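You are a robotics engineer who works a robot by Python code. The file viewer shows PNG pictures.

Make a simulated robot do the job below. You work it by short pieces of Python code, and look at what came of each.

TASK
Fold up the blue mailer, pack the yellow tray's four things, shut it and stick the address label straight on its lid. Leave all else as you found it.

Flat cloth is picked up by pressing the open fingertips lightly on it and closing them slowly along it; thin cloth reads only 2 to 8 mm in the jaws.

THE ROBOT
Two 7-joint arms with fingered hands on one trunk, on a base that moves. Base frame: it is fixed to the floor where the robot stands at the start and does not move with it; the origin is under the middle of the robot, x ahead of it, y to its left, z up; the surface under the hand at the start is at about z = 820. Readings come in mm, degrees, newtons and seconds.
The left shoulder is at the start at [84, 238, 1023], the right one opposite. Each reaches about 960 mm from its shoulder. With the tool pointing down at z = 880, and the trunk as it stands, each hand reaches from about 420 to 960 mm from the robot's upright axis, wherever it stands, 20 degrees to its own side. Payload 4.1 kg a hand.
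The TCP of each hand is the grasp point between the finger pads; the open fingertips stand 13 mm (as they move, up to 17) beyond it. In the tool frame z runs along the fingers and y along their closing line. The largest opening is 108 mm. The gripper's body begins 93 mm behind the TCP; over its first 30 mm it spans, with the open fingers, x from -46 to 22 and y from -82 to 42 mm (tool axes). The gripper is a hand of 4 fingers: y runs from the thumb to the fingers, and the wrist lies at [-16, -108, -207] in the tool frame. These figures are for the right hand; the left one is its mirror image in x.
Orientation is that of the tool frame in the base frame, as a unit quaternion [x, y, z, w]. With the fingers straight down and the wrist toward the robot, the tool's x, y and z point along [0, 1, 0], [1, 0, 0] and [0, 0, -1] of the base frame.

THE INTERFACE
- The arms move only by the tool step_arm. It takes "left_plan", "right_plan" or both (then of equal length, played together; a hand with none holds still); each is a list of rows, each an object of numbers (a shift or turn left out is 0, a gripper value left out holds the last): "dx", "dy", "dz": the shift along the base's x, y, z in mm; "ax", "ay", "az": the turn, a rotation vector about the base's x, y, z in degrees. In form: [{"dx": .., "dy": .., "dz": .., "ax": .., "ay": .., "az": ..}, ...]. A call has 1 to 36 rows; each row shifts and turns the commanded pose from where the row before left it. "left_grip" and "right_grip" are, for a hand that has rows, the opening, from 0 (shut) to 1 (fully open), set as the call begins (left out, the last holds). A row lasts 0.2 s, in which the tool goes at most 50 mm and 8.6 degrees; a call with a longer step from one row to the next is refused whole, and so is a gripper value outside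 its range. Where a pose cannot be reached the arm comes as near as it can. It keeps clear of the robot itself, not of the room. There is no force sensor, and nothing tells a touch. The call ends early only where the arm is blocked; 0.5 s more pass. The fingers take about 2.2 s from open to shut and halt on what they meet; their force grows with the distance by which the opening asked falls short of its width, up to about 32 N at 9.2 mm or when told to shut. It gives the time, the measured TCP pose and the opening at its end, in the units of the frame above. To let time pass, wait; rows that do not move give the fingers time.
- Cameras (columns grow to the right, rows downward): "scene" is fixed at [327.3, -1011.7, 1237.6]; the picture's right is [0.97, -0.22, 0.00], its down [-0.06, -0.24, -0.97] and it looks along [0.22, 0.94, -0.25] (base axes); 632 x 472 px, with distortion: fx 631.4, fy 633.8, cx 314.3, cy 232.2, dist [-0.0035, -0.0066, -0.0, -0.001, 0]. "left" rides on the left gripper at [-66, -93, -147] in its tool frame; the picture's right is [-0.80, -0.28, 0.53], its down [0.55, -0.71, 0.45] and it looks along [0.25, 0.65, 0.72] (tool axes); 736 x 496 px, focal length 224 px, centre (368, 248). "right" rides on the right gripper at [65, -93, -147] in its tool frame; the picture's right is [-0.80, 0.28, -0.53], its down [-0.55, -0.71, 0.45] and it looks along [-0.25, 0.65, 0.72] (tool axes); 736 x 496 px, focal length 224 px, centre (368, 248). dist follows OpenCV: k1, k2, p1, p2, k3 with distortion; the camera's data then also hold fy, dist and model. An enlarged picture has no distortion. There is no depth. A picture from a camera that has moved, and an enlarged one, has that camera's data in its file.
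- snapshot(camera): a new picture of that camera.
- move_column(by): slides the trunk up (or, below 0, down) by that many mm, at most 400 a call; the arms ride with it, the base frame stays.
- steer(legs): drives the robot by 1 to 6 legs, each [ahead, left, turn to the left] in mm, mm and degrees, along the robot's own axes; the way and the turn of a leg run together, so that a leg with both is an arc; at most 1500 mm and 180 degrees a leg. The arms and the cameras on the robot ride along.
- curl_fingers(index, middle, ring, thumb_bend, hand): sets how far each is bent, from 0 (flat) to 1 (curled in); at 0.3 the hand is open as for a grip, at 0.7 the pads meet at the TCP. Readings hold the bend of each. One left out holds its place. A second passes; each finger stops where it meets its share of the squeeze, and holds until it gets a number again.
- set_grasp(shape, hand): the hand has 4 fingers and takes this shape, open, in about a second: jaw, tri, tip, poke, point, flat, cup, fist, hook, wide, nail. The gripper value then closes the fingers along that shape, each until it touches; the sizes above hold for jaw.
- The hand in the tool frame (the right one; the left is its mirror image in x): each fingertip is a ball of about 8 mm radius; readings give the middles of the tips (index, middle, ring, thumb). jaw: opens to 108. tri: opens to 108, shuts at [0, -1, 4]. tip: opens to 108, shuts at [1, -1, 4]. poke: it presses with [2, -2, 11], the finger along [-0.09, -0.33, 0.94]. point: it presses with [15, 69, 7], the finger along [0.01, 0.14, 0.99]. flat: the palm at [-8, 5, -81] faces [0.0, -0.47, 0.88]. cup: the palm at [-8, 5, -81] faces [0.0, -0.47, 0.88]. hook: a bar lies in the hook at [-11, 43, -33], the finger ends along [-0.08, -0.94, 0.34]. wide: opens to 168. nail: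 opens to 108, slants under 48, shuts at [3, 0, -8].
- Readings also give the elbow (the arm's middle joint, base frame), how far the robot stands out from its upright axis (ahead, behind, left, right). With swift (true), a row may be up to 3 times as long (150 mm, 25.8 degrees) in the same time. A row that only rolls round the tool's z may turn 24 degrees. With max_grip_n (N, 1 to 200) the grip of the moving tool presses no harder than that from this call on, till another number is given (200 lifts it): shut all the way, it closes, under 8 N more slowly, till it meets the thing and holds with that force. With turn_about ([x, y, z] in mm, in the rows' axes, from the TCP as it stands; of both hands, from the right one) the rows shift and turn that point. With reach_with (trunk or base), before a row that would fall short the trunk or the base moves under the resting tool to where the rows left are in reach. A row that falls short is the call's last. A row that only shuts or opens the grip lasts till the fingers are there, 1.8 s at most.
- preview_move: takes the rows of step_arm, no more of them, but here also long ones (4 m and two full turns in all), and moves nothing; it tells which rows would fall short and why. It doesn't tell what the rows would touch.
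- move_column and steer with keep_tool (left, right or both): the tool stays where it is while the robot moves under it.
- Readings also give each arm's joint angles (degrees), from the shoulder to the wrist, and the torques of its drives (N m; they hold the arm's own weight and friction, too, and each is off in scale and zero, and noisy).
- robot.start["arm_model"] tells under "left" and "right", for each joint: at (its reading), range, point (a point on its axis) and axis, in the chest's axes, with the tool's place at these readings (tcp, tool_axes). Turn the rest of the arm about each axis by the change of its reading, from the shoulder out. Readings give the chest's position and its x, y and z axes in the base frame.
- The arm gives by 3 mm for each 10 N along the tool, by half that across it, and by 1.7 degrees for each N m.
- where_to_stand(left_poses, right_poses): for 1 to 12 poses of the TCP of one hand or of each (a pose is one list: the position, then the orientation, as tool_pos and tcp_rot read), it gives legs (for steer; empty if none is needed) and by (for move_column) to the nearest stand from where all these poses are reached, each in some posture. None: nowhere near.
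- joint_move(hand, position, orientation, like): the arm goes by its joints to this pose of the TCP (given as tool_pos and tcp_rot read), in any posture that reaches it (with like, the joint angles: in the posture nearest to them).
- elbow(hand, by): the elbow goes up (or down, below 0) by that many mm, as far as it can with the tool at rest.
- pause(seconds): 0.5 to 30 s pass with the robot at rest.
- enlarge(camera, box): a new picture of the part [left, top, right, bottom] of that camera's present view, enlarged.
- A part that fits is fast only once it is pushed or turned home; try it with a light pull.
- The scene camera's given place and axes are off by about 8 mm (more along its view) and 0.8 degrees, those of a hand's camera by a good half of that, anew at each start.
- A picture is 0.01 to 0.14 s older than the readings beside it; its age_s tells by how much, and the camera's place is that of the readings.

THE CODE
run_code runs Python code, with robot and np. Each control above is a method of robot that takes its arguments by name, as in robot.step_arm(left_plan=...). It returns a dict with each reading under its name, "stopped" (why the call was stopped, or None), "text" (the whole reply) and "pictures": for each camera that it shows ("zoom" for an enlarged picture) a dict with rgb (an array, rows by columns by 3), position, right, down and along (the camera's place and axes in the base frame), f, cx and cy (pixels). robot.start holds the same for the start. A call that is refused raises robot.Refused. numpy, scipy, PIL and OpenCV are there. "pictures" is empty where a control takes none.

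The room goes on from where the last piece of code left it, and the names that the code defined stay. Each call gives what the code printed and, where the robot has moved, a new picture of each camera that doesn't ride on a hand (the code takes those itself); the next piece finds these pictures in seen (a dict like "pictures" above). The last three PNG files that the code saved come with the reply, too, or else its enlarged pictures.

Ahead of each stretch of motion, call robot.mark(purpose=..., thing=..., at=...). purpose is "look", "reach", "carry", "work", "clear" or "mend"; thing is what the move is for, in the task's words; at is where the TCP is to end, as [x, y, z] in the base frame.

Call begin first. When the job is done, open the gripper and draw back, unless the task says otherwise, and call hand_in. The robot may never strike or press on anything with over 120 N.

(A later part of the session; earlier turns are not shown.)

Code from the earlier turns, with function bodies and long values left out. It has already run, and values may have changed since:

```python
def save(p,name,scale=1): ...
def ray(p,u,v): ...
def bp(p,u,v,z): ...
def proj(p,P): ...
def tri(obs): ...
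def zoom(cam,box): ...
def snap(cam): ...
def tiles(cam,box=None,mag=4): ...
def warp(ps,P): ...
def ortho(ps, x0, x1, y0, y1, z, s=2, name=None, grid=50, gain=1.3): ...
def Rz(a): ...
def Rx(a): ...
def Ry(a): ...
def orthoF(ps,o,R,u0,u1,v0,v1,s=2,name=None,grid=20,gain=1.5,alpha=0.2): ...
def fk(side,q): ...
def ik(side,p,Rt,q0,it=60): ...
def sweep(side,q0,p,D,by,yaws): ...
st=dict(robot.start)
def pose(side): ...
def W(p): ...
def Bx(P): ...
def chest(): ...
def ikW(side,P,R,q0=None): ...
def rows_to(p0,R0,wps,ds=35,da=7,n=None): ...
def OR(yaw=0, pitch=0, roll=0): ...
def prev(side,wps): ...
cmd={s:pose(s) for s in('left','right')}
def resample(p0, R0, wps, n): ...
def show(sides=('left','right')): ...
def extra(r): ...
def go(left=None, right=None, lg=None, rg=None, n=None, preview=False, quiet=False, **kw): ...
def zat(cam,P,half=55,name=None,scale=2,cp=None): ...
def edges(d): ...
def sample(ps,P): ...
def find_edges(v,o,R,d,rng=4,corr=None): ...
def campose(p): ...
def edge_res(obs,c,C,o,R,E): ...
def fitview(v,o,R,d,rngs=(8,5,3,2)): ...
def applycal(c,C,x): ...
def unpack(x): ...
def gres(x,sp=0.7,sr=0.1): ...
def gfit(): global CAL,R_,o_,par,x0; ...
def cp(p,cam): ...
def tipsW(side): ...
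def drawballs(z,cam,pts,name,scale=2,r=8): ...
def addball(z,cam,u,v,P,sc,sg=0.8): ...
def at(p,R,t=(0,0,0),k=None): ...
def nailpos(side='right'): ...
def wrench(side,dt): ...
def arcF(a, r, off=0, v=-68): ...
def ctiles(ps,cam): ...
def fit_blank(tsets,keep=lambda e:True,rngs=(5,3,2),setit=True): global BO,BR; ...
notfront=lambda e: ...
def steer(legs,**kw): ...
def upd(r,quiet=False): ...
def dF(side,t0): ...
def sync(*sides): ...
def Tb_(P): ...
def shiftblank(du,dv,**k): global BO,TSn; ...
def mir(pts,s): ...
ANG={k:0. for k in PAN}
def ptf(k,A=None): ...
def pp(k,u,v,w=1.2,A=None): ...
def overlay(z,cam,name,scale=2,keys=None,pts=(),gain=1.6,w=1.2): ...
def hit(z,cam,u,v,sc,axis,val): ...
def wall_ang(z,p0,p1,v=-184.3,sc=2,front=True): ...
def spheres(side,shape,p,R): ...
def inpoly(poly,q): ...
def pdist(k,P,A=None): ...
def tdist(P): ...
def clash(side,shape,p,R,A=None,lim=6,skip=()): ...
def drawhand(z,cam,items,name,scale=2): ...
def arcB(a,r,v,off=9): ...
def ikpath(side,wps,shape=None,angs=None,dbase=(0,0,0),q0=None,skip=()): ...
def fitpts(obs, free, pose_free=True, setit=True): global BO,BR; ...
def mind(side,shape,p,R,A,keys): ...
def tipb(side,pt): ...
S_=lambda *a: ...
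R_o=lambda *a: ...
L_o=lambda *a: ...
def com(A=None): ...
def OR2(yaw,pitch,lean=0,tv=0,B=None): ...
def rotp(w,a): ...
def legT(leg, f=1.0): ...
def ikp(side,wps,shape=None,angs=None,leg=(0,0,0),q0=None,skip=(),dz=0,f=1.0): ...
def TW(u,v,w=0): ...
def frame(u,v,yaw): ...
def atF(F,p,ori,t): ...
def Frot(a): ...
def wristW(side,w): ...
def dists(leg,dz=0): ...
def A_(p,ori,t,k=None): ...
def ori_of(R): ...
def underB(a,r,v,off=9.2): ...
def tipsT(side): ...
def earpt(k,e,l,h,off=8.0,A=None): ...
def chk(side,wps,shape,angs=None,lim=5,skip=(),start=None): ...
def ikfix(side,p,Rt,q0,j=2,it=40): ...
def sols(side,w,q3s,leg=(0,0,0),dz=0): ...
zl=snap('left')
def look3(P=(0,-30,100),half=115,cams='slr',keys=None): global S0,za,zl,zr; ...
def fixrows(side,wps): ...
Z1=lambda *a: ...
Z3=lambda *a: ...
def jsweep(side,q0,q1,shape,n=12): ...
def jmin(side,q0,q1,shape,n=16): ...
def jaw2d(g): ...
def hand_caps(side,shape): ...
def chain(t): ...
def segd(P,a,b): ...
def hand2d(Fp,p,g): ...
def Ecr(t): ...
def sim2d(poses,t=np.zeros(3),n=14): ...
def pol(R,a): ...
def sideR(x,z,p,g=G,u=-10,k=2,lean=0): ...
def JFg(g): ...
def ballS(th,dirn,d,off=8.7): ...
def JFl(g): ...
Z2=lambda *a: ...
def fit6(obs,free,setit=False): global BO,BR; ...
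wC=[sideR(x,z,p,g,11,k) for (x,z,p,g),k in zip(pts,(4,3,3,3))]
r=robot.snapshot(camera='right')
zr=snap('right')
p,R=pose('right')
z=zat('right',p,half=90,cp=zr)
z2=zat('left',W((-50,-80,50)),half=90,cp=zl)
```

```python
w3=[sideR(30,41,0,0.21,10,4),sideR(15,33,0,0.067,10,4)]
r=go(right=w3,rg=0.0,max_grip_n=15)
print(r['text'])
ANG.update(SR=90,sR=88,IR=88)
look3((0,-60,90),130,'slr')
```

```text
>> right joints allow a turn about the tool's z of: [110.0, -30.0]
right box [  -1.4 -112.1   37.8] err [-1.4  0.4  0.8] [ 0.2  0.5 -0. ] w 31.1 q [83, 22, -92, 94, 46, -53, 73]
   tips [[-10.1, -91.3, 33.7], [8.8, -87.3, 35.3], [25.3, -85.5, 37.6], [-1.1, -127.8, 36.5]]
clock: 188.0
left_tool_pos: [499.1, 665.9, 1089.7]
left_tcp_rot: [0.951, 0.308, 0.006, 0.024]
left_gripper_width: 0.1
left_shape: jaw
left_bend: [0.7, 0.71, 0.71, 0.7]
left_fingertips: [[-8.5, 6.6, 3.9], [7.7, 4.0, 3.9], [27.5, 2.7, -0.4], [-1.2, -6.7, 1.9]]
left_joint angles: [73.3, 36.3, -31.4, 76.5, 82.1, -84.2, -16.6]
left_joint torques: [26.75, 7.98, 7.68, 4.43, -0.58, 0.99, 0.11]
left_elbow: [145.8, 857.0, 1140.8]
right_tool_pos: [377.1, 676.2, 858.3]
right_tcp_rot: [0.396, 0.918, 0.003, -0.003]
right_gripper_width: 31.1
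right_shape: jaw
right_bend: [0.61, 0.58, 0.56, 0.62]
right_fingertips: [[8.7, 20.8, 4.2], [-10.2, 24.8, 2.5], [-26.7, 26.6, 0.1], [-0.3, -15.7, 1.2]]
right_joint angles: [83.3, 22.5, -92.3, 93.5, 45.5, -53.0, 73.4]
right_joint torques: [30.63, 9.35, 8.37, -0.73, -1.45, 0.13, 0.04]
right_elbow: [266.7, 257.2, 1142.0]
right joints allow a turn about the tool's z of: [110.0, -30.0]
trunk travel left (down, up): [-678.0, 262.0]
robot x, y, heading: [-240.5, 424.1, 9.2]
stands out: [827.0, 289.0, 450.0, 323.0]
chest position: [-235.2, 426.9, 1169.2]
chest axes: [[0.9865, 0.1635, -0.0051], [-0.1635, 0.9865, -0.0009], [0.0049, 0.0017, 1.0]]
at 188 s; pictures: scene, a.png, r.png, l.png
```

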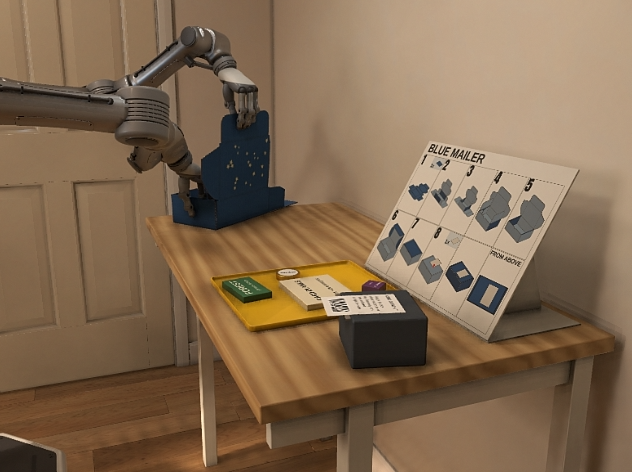

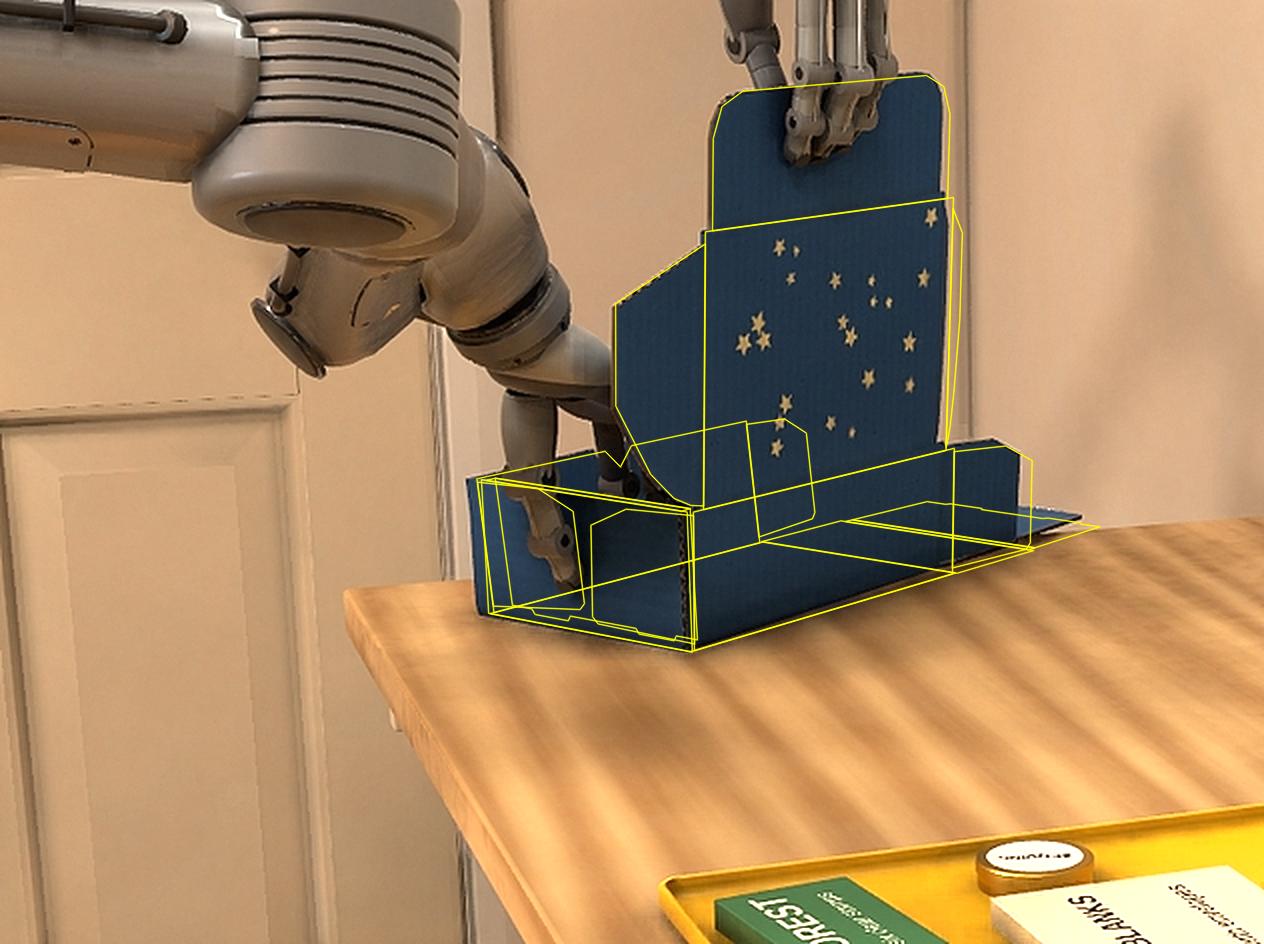

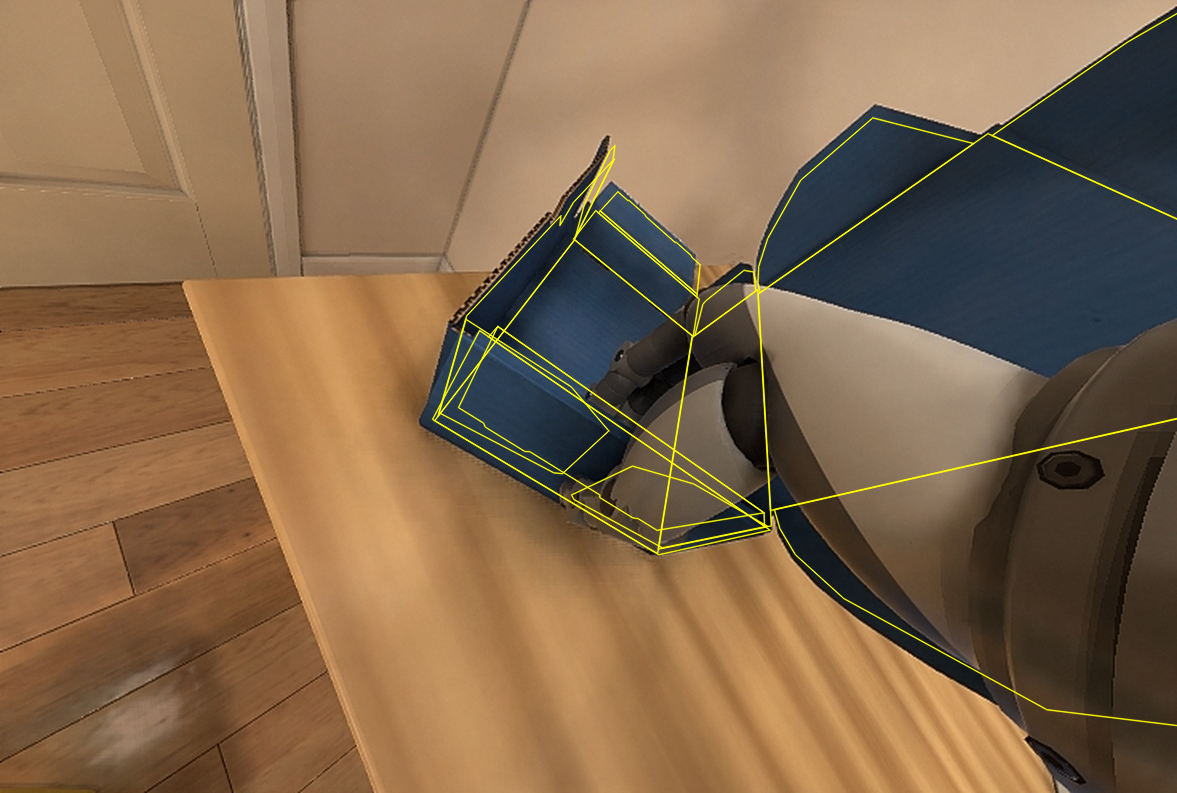

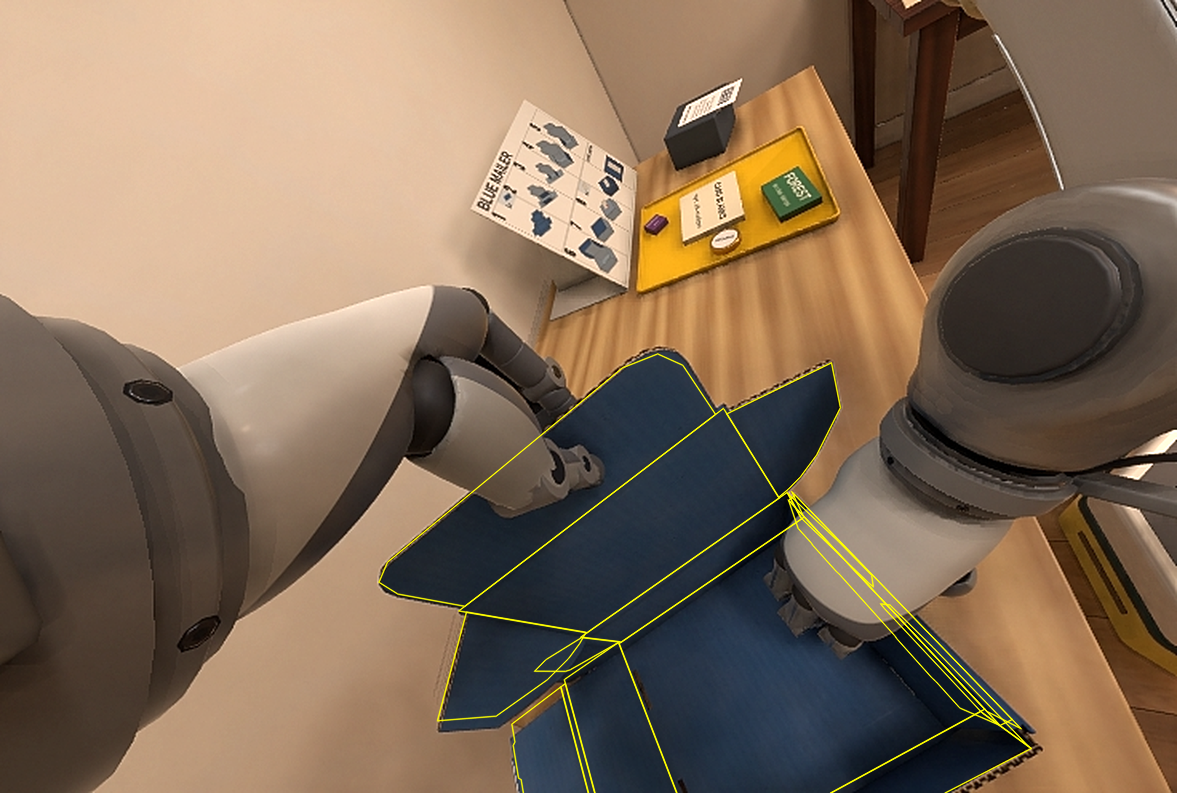

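```python
zl=snap('left')
z2=zat('left',W((-45,-100,30)),half=75,cp=zl);overlay(z2,'left','l.png',scale=1.6,gain=2.2,keys=[])
z=zat('right',W((-40,-110,60)),half=110,cp=zr)
overlay(z,'right','r.png',scale=1.6,gain=1.8,keys=[])
```

```text
at 188 s; pictures: l.png, r.png
```

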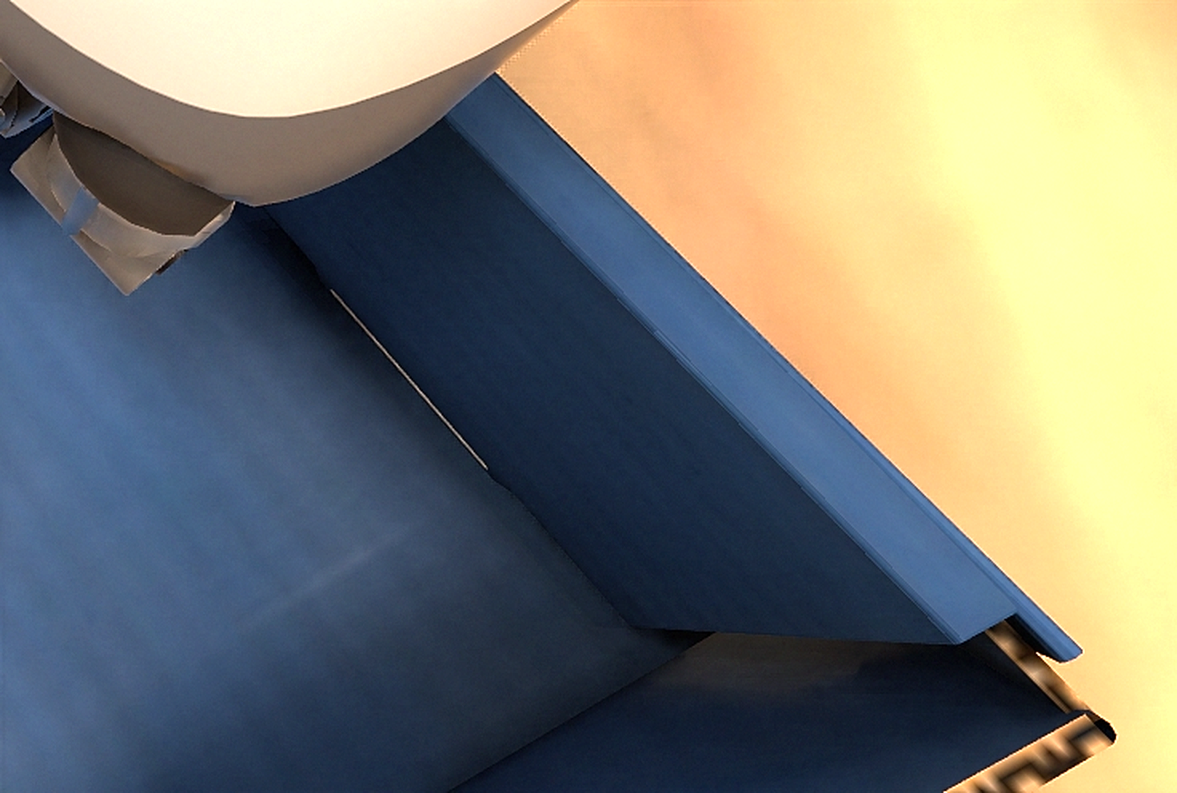

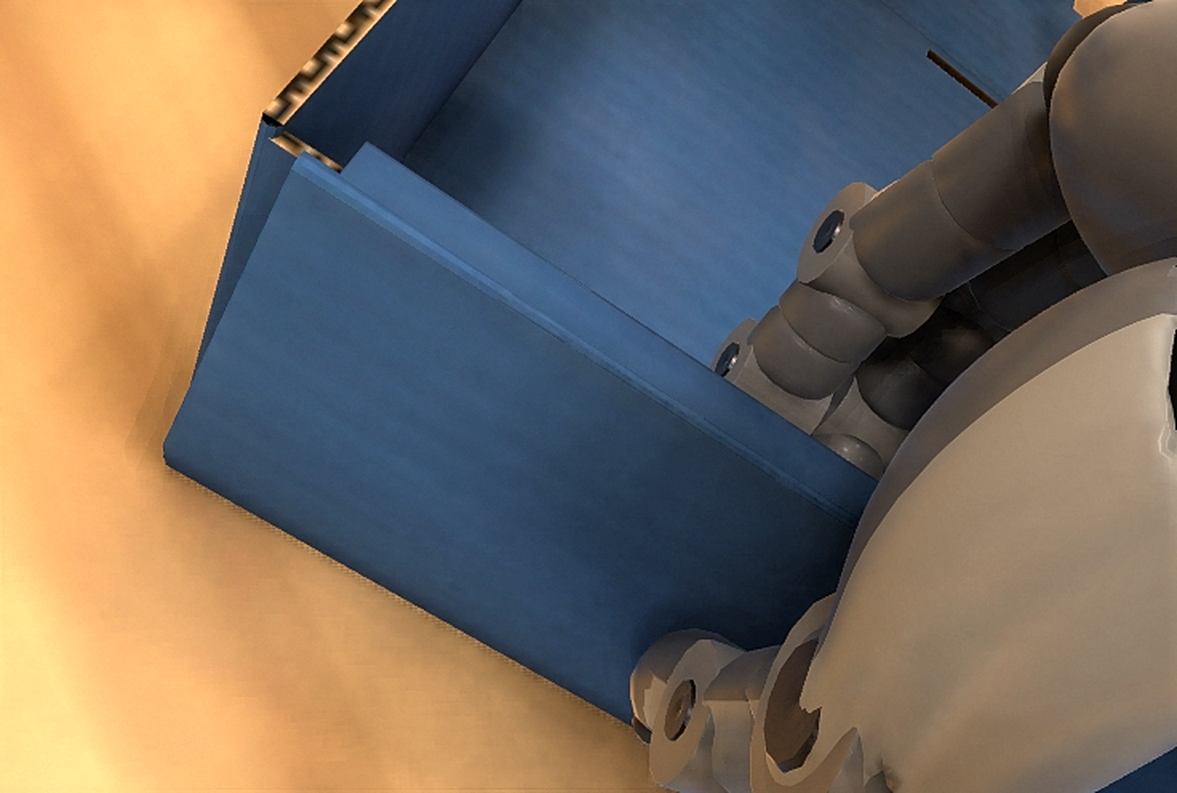

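```python
r=upd(robot.step_arm(right_plan=[{'dx':0}],right_grip=0.0,max_grip_n=30));print(r['text'].split('\n')[0:3]);show()
zl=snap('left');zr=snap('right')
z2=zat('left',W((-45,-100,30)),half=75,cp=zl);overlay(z2,'left','l.png',scale=1.6,gain=2.2,keys=[])
z=zat('right',W((-40,-110,60)),half=110,cp=zr)
overlay(z,'right','r.png',scale=1.6,gain=1.8,keys=[])
```

```text
['clock: 188.8', 'left_tool_pos: [499.3, 665.8, 1089.7]', 'left_tcp_rot: [0.951, 0.308, 0.006, 0.024]']
left box [ 90.  -30.4 269.2] err [0.2 1.4 1.2] [-0.2  0.2 -0. ] w 0.1 q [73, 36, -31, 76, 82, -84, -17]
   tips [[95.3, -39.7, 266.2], [95.2, -24.3, 265.8], [95.5, -3.9, 269.7], [83.3, -30.7, 267.0]]
right box [  -1.5 -112.2   38.1] err [-1.5  0.4  1.1] [ 0.4  0.3 -0. ] w 25.1 q [83, 22, -92, 94, 45, -53, 74]
   tips [[-10.3, -92.8, 34.4], [7.2, -91.4, 35.0], [25.5, -90.9, 38.2], [-1.1, -126.1, 36.4]]
at 189 s; pictures: scene, l.png, r.png
```

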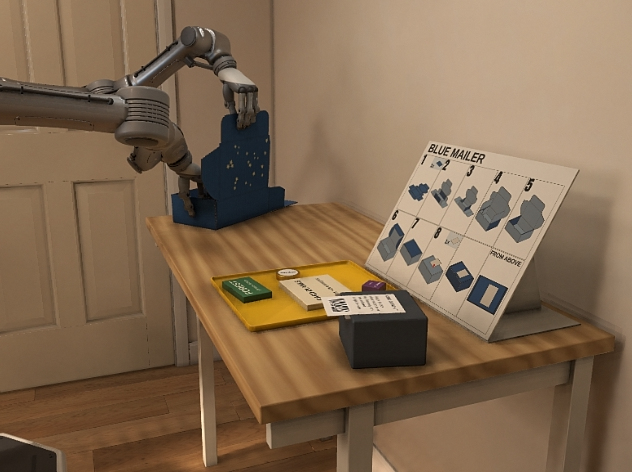

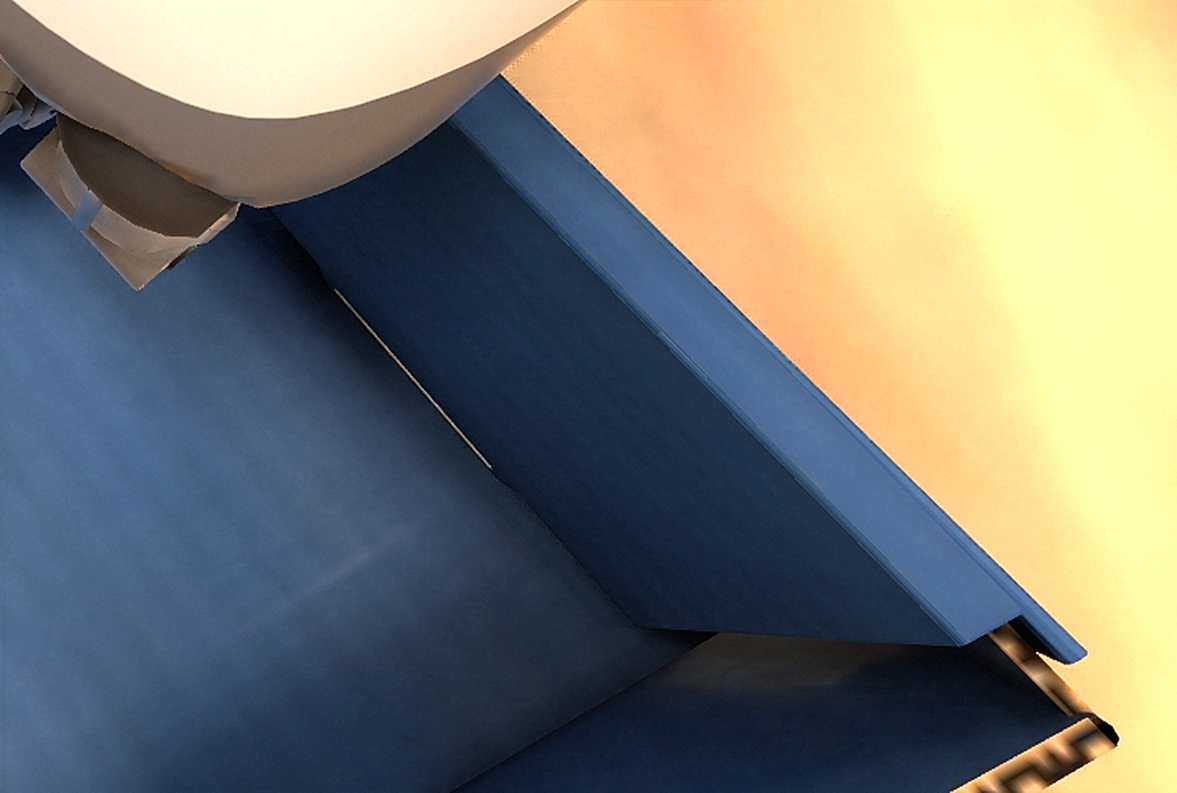

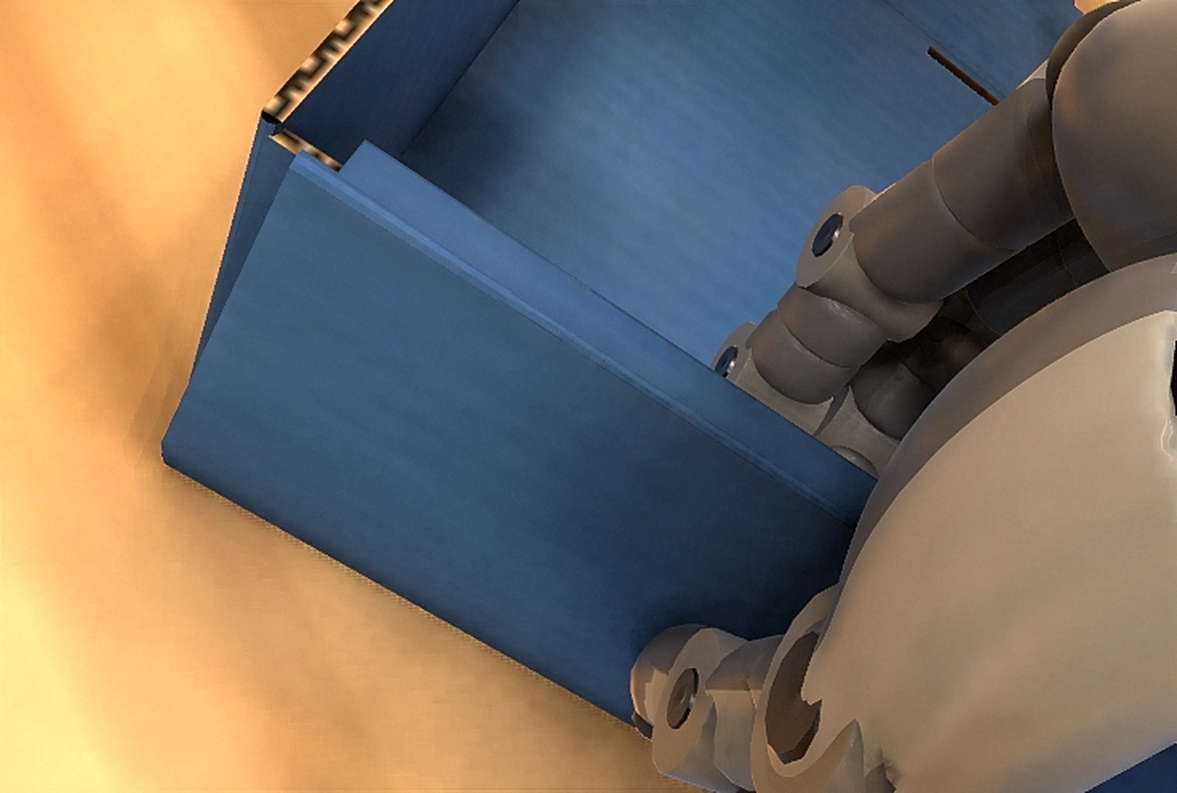

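```python
zL2,zR2=z2,z
S0=snap('scene');za=zat('scene',W((0,-30,100)),half=115);overlay(za,'scene','a.png',scale=2.0,keys=[])
overlay(zr,'right','r.png',scale=1.6,gain=1.5,keys=[]);overlay(zl,'left','l.png',scale=1.6,gain=1.6,keys=[])
print(st['right_fingertips'],st['right_bend'],st['right_joint torques'])
```

```text
[[8.8, 19.4, 3.9], [-8.7, 20.8, 3.2], [-27.0, 21.3, -0.1], [-0.4, -13.9, 1.6]] [0.61, 0.6, 0.6, 0.63] [29.7, 9.12, 8.02, -0.3, -1.15, 0.04, 0.08]
at 189 s; pictures: a.png, r.png, l.png
```

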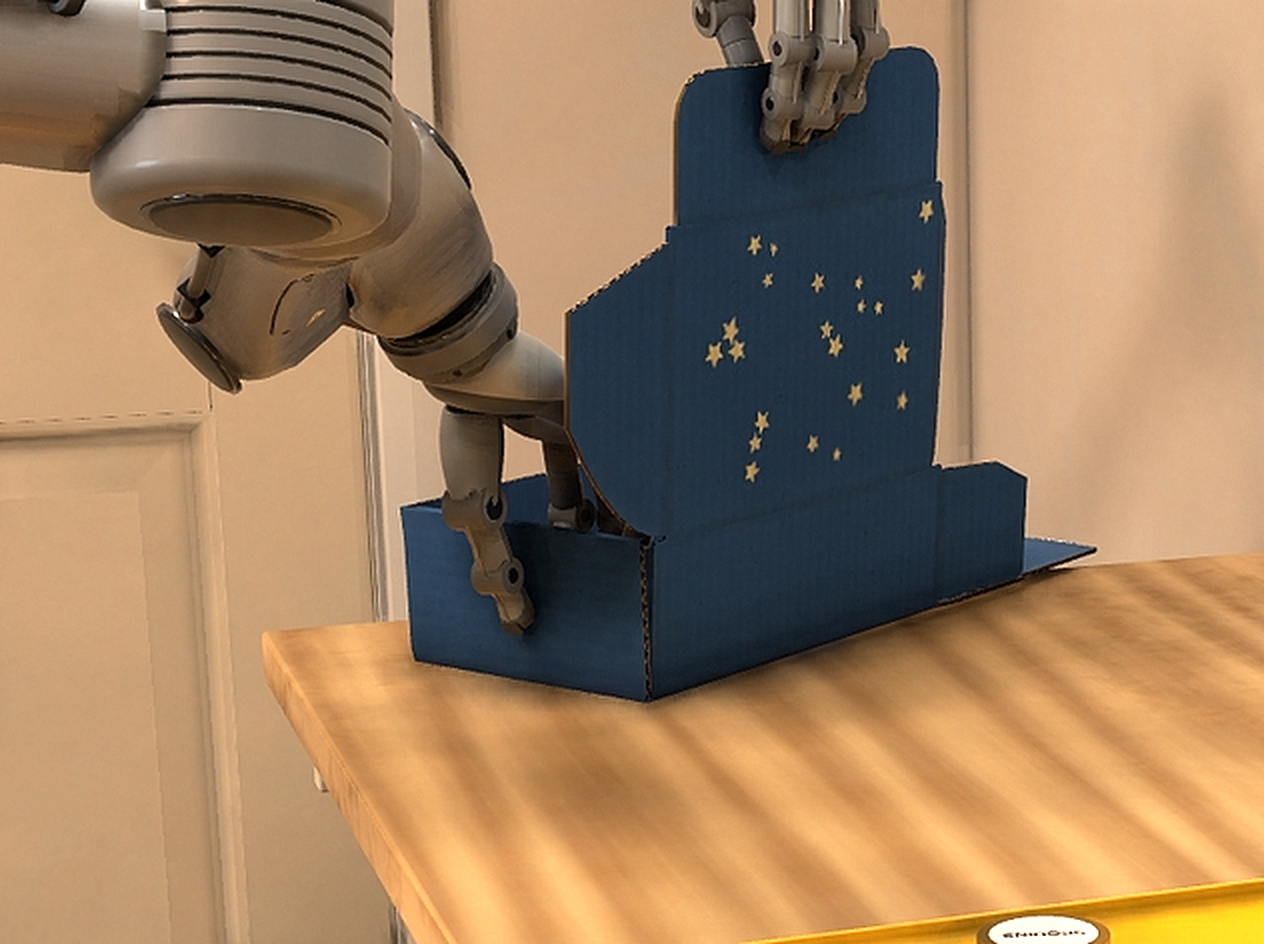

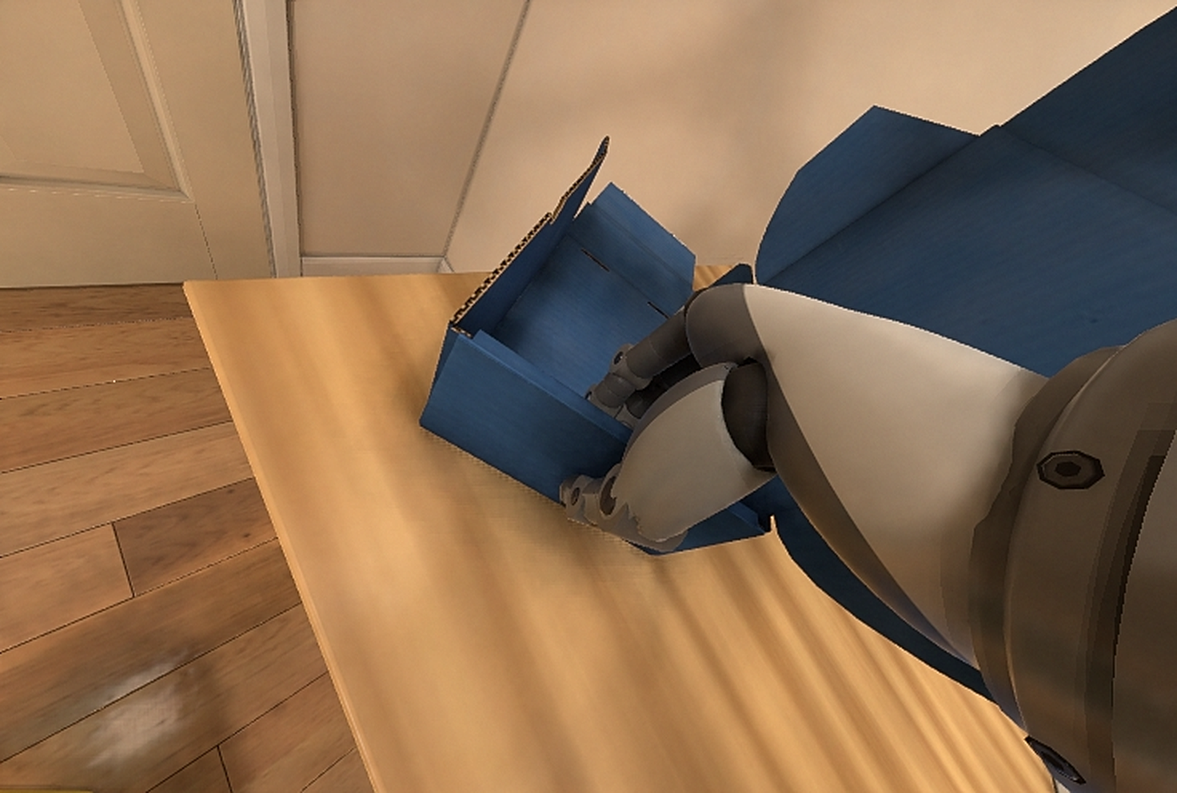

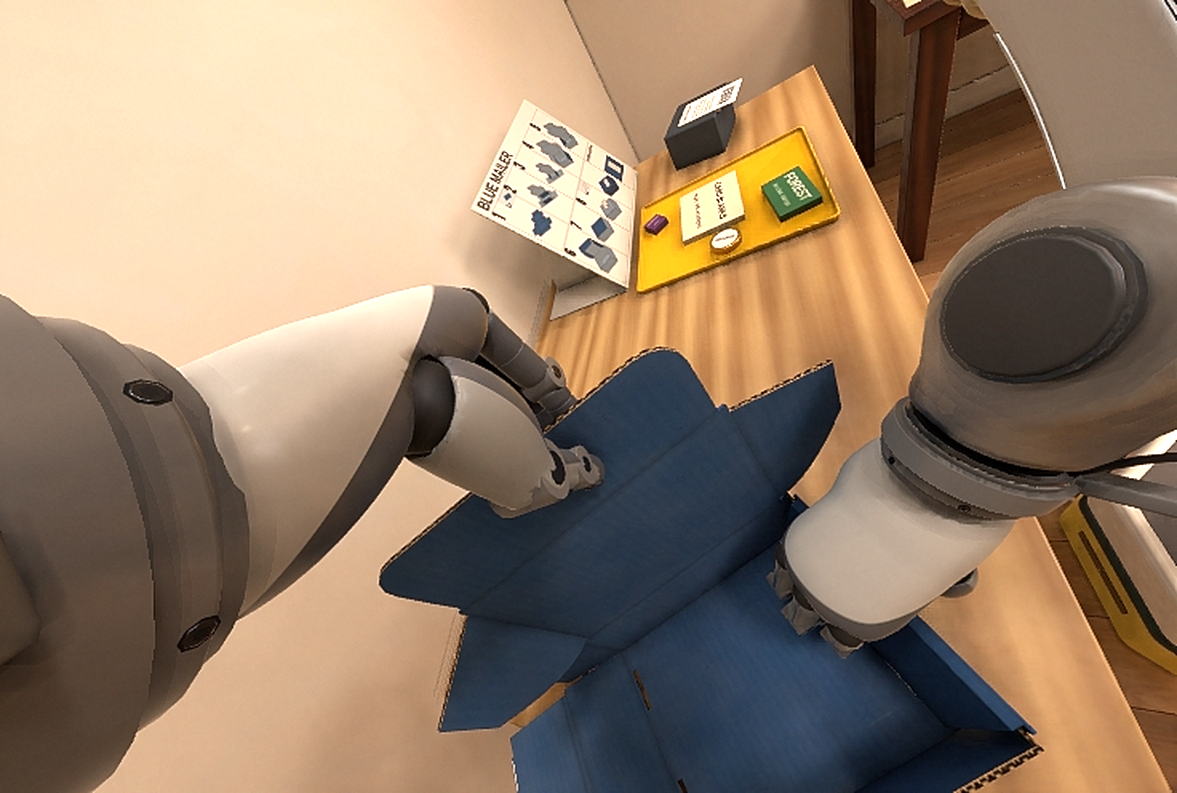

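```python
ZL=lambda *a:(zL2,'left',1.6)+a
ZR=lambda *a:(zR2,'right',1.6)+a
obs=[S_(648,702,'SR',77.5,-116,0),S_(413,659,'SR',-77.5,-116,0),S_(937,603,'B',76.3,113,0),S_(941,468,'B',153,113,0),S_(667,227,'lid',302,-105,0),S_(942,182,'lid',302,105,0),S_(1096,549,'IL',70.5,273.8,1),S_(567,312,'dR',271.8,-171.9,1),S_(401,508,'F',-153,-113,0),S_(642,541,'SR',77.5,-193,0),
R_o(420,425,'SR',-77.5,-116,0),R_o(657,555,'SR',77.5,-116,0),R_o(611,183,'IL',-70.5,273.8,2),R_o(763,534,'SR',77.5,-193,0),
ZR(163,458,'SR',-77.5,-116,0),ZR(298,154,'SR',-77.5,-193,0),ZR(364,141,'sR',-73.5,-199.7,0),ZR(265,115,'F',-153,-113,0),
ZL(1117,740,'F',-153,-113,0),ZL(1087,657,'SR',-77.5,-193,0),ZL(960,646,'sR',-73.5,-199.7,0),ZL(638,626,'IR',-70.5,-273.8,0),ZL(492,468,'IR',-53,-276.8,0),ZL(335,290,'IR',-27,-276.8,0),L_o(832,361,'dR',271.8,-171.9,1),L_o(649,710,'base',25,109,2.4),L_o(636,670,'base',55,109,2.4)]
ANG.update(SR=91,sR=85,IR=80)
fit6(obs,['B','lid','F','SR','sR','IR','dR'])
```

```text
shift [-6.2 -2.3  1.3] roll,pitch,dz [ 0.7 -0.3  1.6] {'B': 86.2, 'lid': -0.3, 'F': 86.1, 'SR': 90.9, 'sR': 113.3, 'IR': 48.0, 'dR': -0.4} res [0.4 0.6 1.7 1.5 0.3 0.4 0.9 0.6 0.1 0.8 0.4 1.1 1.  1.7 0.3 0.5 0.3 0.6
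 1.  0.6 1.1 0.2 0.6 1.4 0.9 1.1 1.1]
at 189 s; pictures: none, as the robot has not moved
```

```python
fit6(obs,['B','lid','F','SR','sR','IR','dR'],True)
show(('right',))
TH=np.array([-0.4,-13.9,1.6]);pt=Bx(cmd['right'][0]+cmd['right'][1]@TH);print(pt)
w=[A_(pt+[0,-2,-1],(90,12,0),TH,4)]
print(Bx(w[0][0]))
r=go(right=w);print(r['text'].split('\n')[0:2])
zl=snap('left');zr=snap('right')
zL2=zat('left',W((-45,-100,30)),half=75,cp=zl);overlay(zL2,'left','l.png',scale=1.6,gain=2.2,keys=[])
zR2=zat('right',W((-40,-110,60)),half=110,cp=zr);overlay(zR2,'right','r.png',scale=1.6,gain=1.8,keys=[])
S0=snap('scene');za=zat('scene',W((0,-30,100)),half=115);overlay(za,'scene','a.png',scale=2.0,keys=['base','B','SR','lid','SL','IL'])
```

```text
shift [-6.2 -2.3  1.3] roll,pitch,dz [ 0.7 -0.3  1.6] {'B': 86.2, 'lid': -0.3, 'F': 86.1, 'SR': 90.9, 'sR': 113.3, 'IR': 48.0, 'dR': -0.4} res [0.4 0.6 1.7 1.5 0.3 0.4 0.9 0.6 0.1 0.8 0.4 1.1 1.  1.7 0.3 0.5 0.3 0.6
 1.  0.6 1.1 0.2 0.6 1.4 0.9 1.1 1.1]
right box [   2.2 -110.    38.1] err [-1.5  0.4  1.1] [ 0.4  0.3 -0. ] w 25.1 q [83, 22, -92, 94, 45, -53, 74]
   tips [[-6.2, -90.4, 34.4], [11.3, -89.4, 35.0], [29.6, -89.3, 38.2], [2.2, -123.9, 36.4]]
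[   3.70957375 -124.31335872   35.4       ]
[   3.30957375 -113.04976578   38.85500866]
  >> right joints allow a turn about the tool's z of: [150.0, -120.0]
right box [   3.3 -113.8   40. ] err [-0.  -0.8  1.1] [ 0.2  0.3 -0.1] w 15.6 q [76, 25, -91, 99, 23, -52, 81]
   tips [[-5.8, -99.4, 40.3], [12.9, -98.8, 40.1], [30.3, -98.4, 44.6], [1.2, -120.5, 38.9]]
['clock: 190.1', 'left_tool_pos: [499.6, 665.0, 1090.4]']
at 190 s; pictures: scene, l.png, r.png, a.png
```

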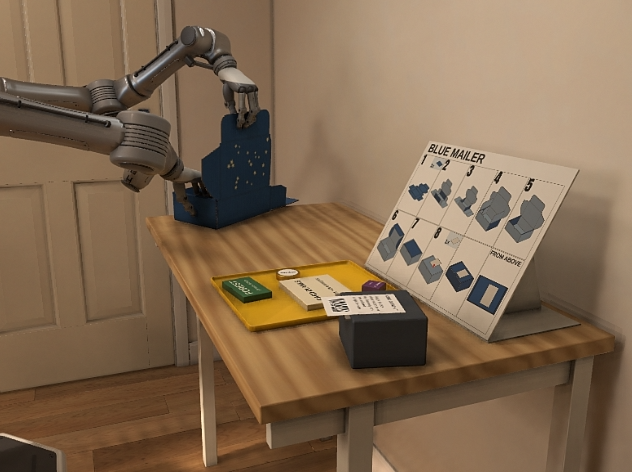

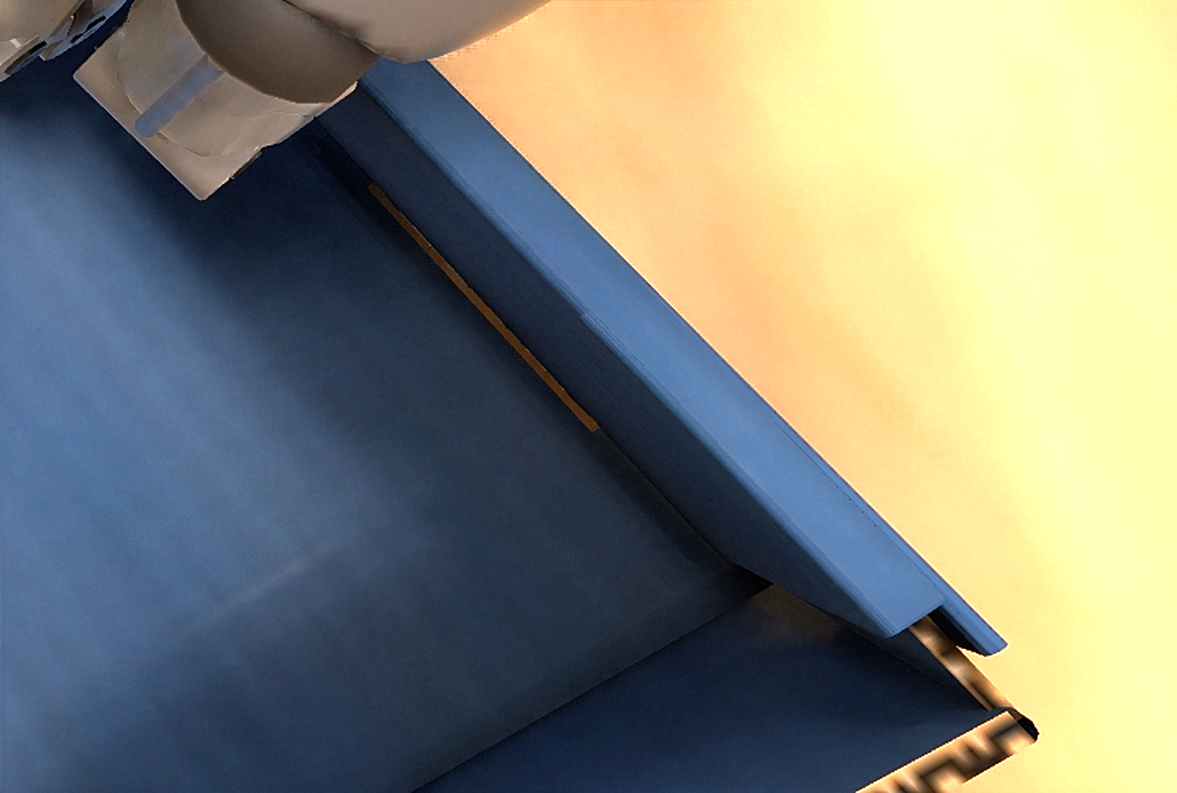

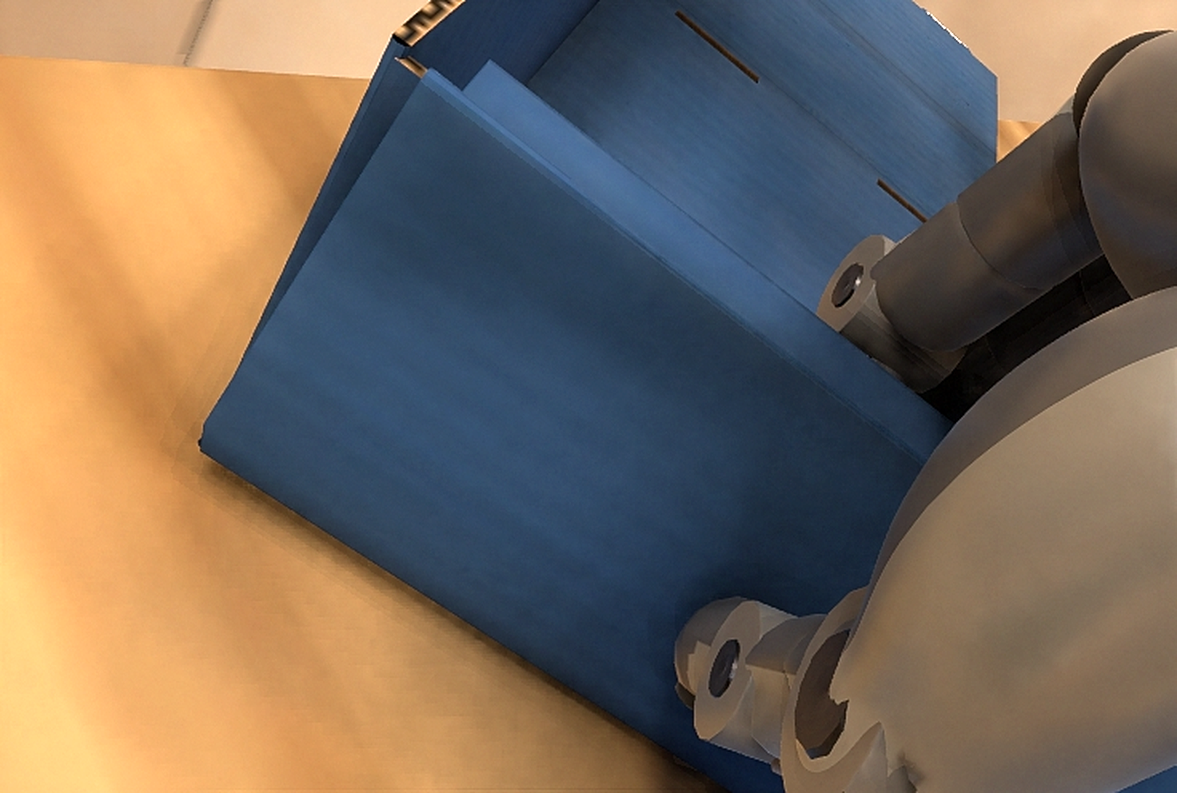

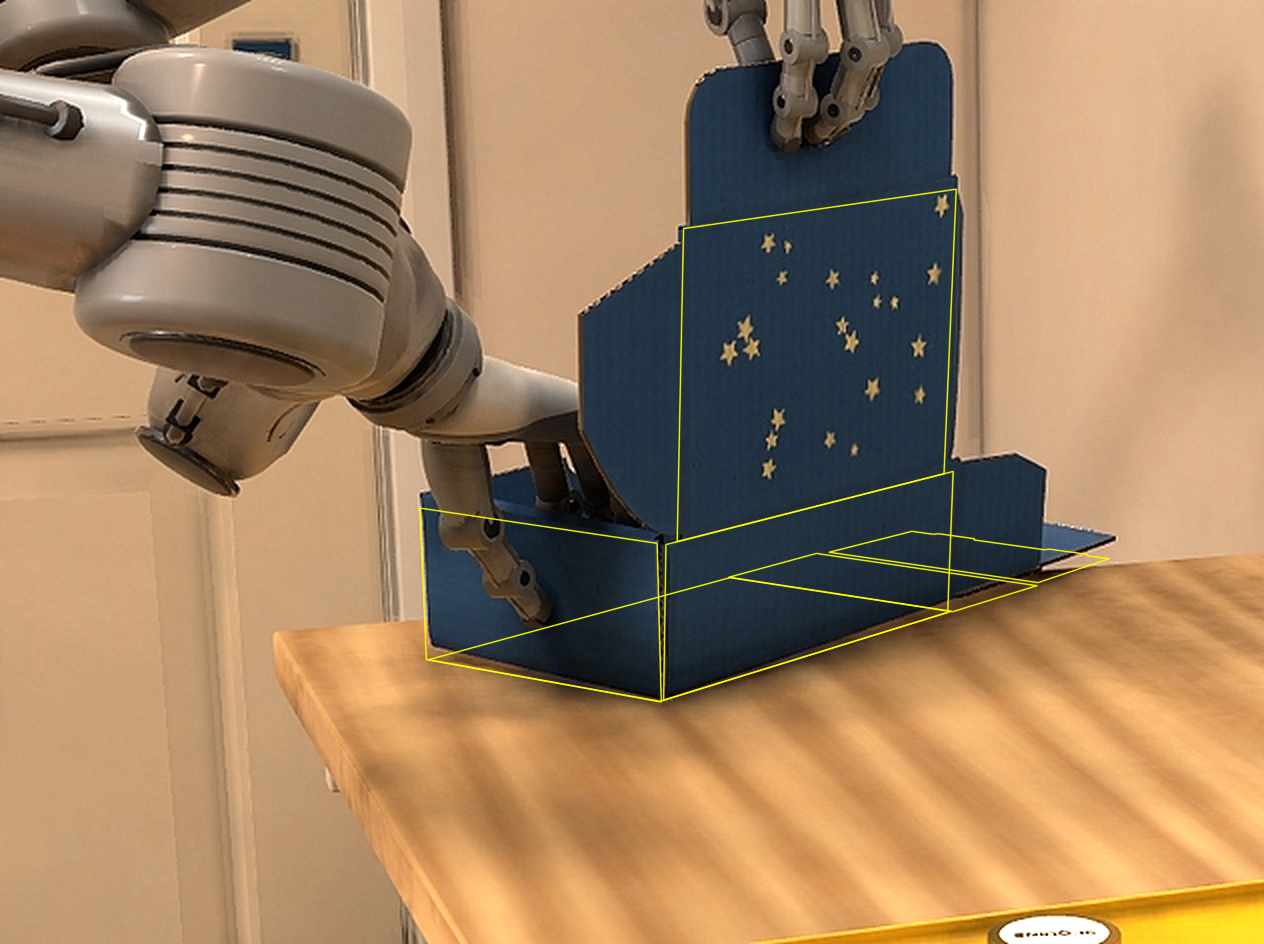

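```python
print(r['text'][-700:]);print([k for k in r if k not in st and k not in('pictures','text')])
w=[A_([3.3,-111,31],(90,0,0),(0,0,0),4)]
r=go(right=w);print(r['text'])
zl=snap('left');zr=snap('right')
zL2=zat('left',W((-45,-100,30)),half=75,cp=zl);overlay(zL2,'left','l.png',scale=1.6,gain=2.2,keys=[])
zR2=zat('right',W((-40,-110,60)),half=110,cp=zr);overlay(zR2,'right','r.png',scale=1.6,gain=1.8,keys=[])
S0=snap('scene');za=zat('scene',W((0,-30,100)),half=115);overlay(za,'scene','a.png',scale=2.0,keys=['base','B','SR','lid','SL','IL'])
```

```text
rot: [0.384, 0.917, 0.099, 0.039]
right_gripper_width: 15.6
right_shape: jaw
right_bend: [0.66, 0.66, 0.65, 0.66]
right_fingertips: [[9.1, 14.1, 2.8], [-9.6, 14.7, 3.0], [-26.9, 16.1, -1.3], [2.1, -6.8, -0.3]]
right_joint angles: [75.7, 25.4, -90.6, 98.6, 23.3, -52.5, 81.4]
right_joint torques: [31.76, 8.54, 10.38, 0.35, -1.81, 0.27, 0.1]
right_elbow: [263.2, 223.2, 1101.3]
right joints allow a turn about the tool's z of: [150.0, -120.0]
trunk travel left (down, up): [-678.0, 262.0]
robot x, y, heading: [-240.5, 424.1, 9.2]
stands out: [827.0, 289.0, 449.0, 350.0]
chest position: [-235.0, 426.6, 1169.3]
chest axes: [[0.9865, 0.1635, -0.0051], [-0.1635, 0.9865, -0.0006], [0.005, 0.0014, 1.0]]
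[]
  >> right joints allow a turn about the tool's z of: [110.0, -30.0]
right box [   1.1 -110.6   35.8] err [-2.2  0.4  4.8] [0.6 0.  0.4] w 12.8 q [84, 22, -93, 93, 45, -51, 72]
   tips [[-4.4, -99.4, 33.1], [10.7, -98.2, 34.2], [28.2, -97.4, 37.3], [0.4, -117.8, 34.0]]
clock: 191.4
left_tool_pos: [499.6, 664.6, 1089.9]
left_tcp_rot: [0.952, 0.307, 0.006, 0.023]
left_gripper_width: 0.1
left_shape: jaw
left_bend: [0.7, 0.71, 0.72, 0.69]
left_fingertips: [[-8.7, 5.9, 3.4], [10.2, 4.5, 2.2], [28.9, 1.9, -2.2], [-0.4, -7.7, 2.6]]
left_joint angles: [73.4, 36.2, -31.5, 76.2, 82.0, -84.1, -16.9]
left_joint torques: [25.43, 5.91, 6.11, 4.09, -0.07, 0.4, 0.24]
left_elbow: [144.9, 859.5, 1138.9]
right_tool_pos: [375.8, 676.5, 856.3]
right_tcp_rot: [0.382, 0.924, 0.005, 0.002]
right_gripper_width: 12.8
right_shape: jaw
right_bend: [0.68, 0.68, 0.67, 0.67]
right_fingertips: [[5.4, 11.3, 2.8], [-9.7, 12.4, 1.7], [-27.2, 13.1, -1.4], [0.7, -7.2, 1.7]]
right_joint angles: [83.5, 22.5, -93.2, 93.2, 45.3, -51.1, 72.4]
right_joint torques: [25.85, 8.5, 4.87, -1.99, -0.42, -0.49, 0.03]
right_elbow: [267.0, 254.4, 1148.5]
right joints allow a turn about the tool's z of: [110.0, -30.0]
trunk travel left (down, up): [-678.0, 262.0]
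robot x, y, heading: [-240.5, 424.1, 9.2]
stands out: [826.0, 289.0, 449.0, 323.0]
chest position: [-237.6, 427.0, 1168.7]
chest axes: [[0.9866, 0.1634, -0.0034], [-0.1634, 0.9866, -0.0005], [0.0033, 0.001, 1.0]]
at 191 s; pictures: scene, l.png, r.png, a.png
```

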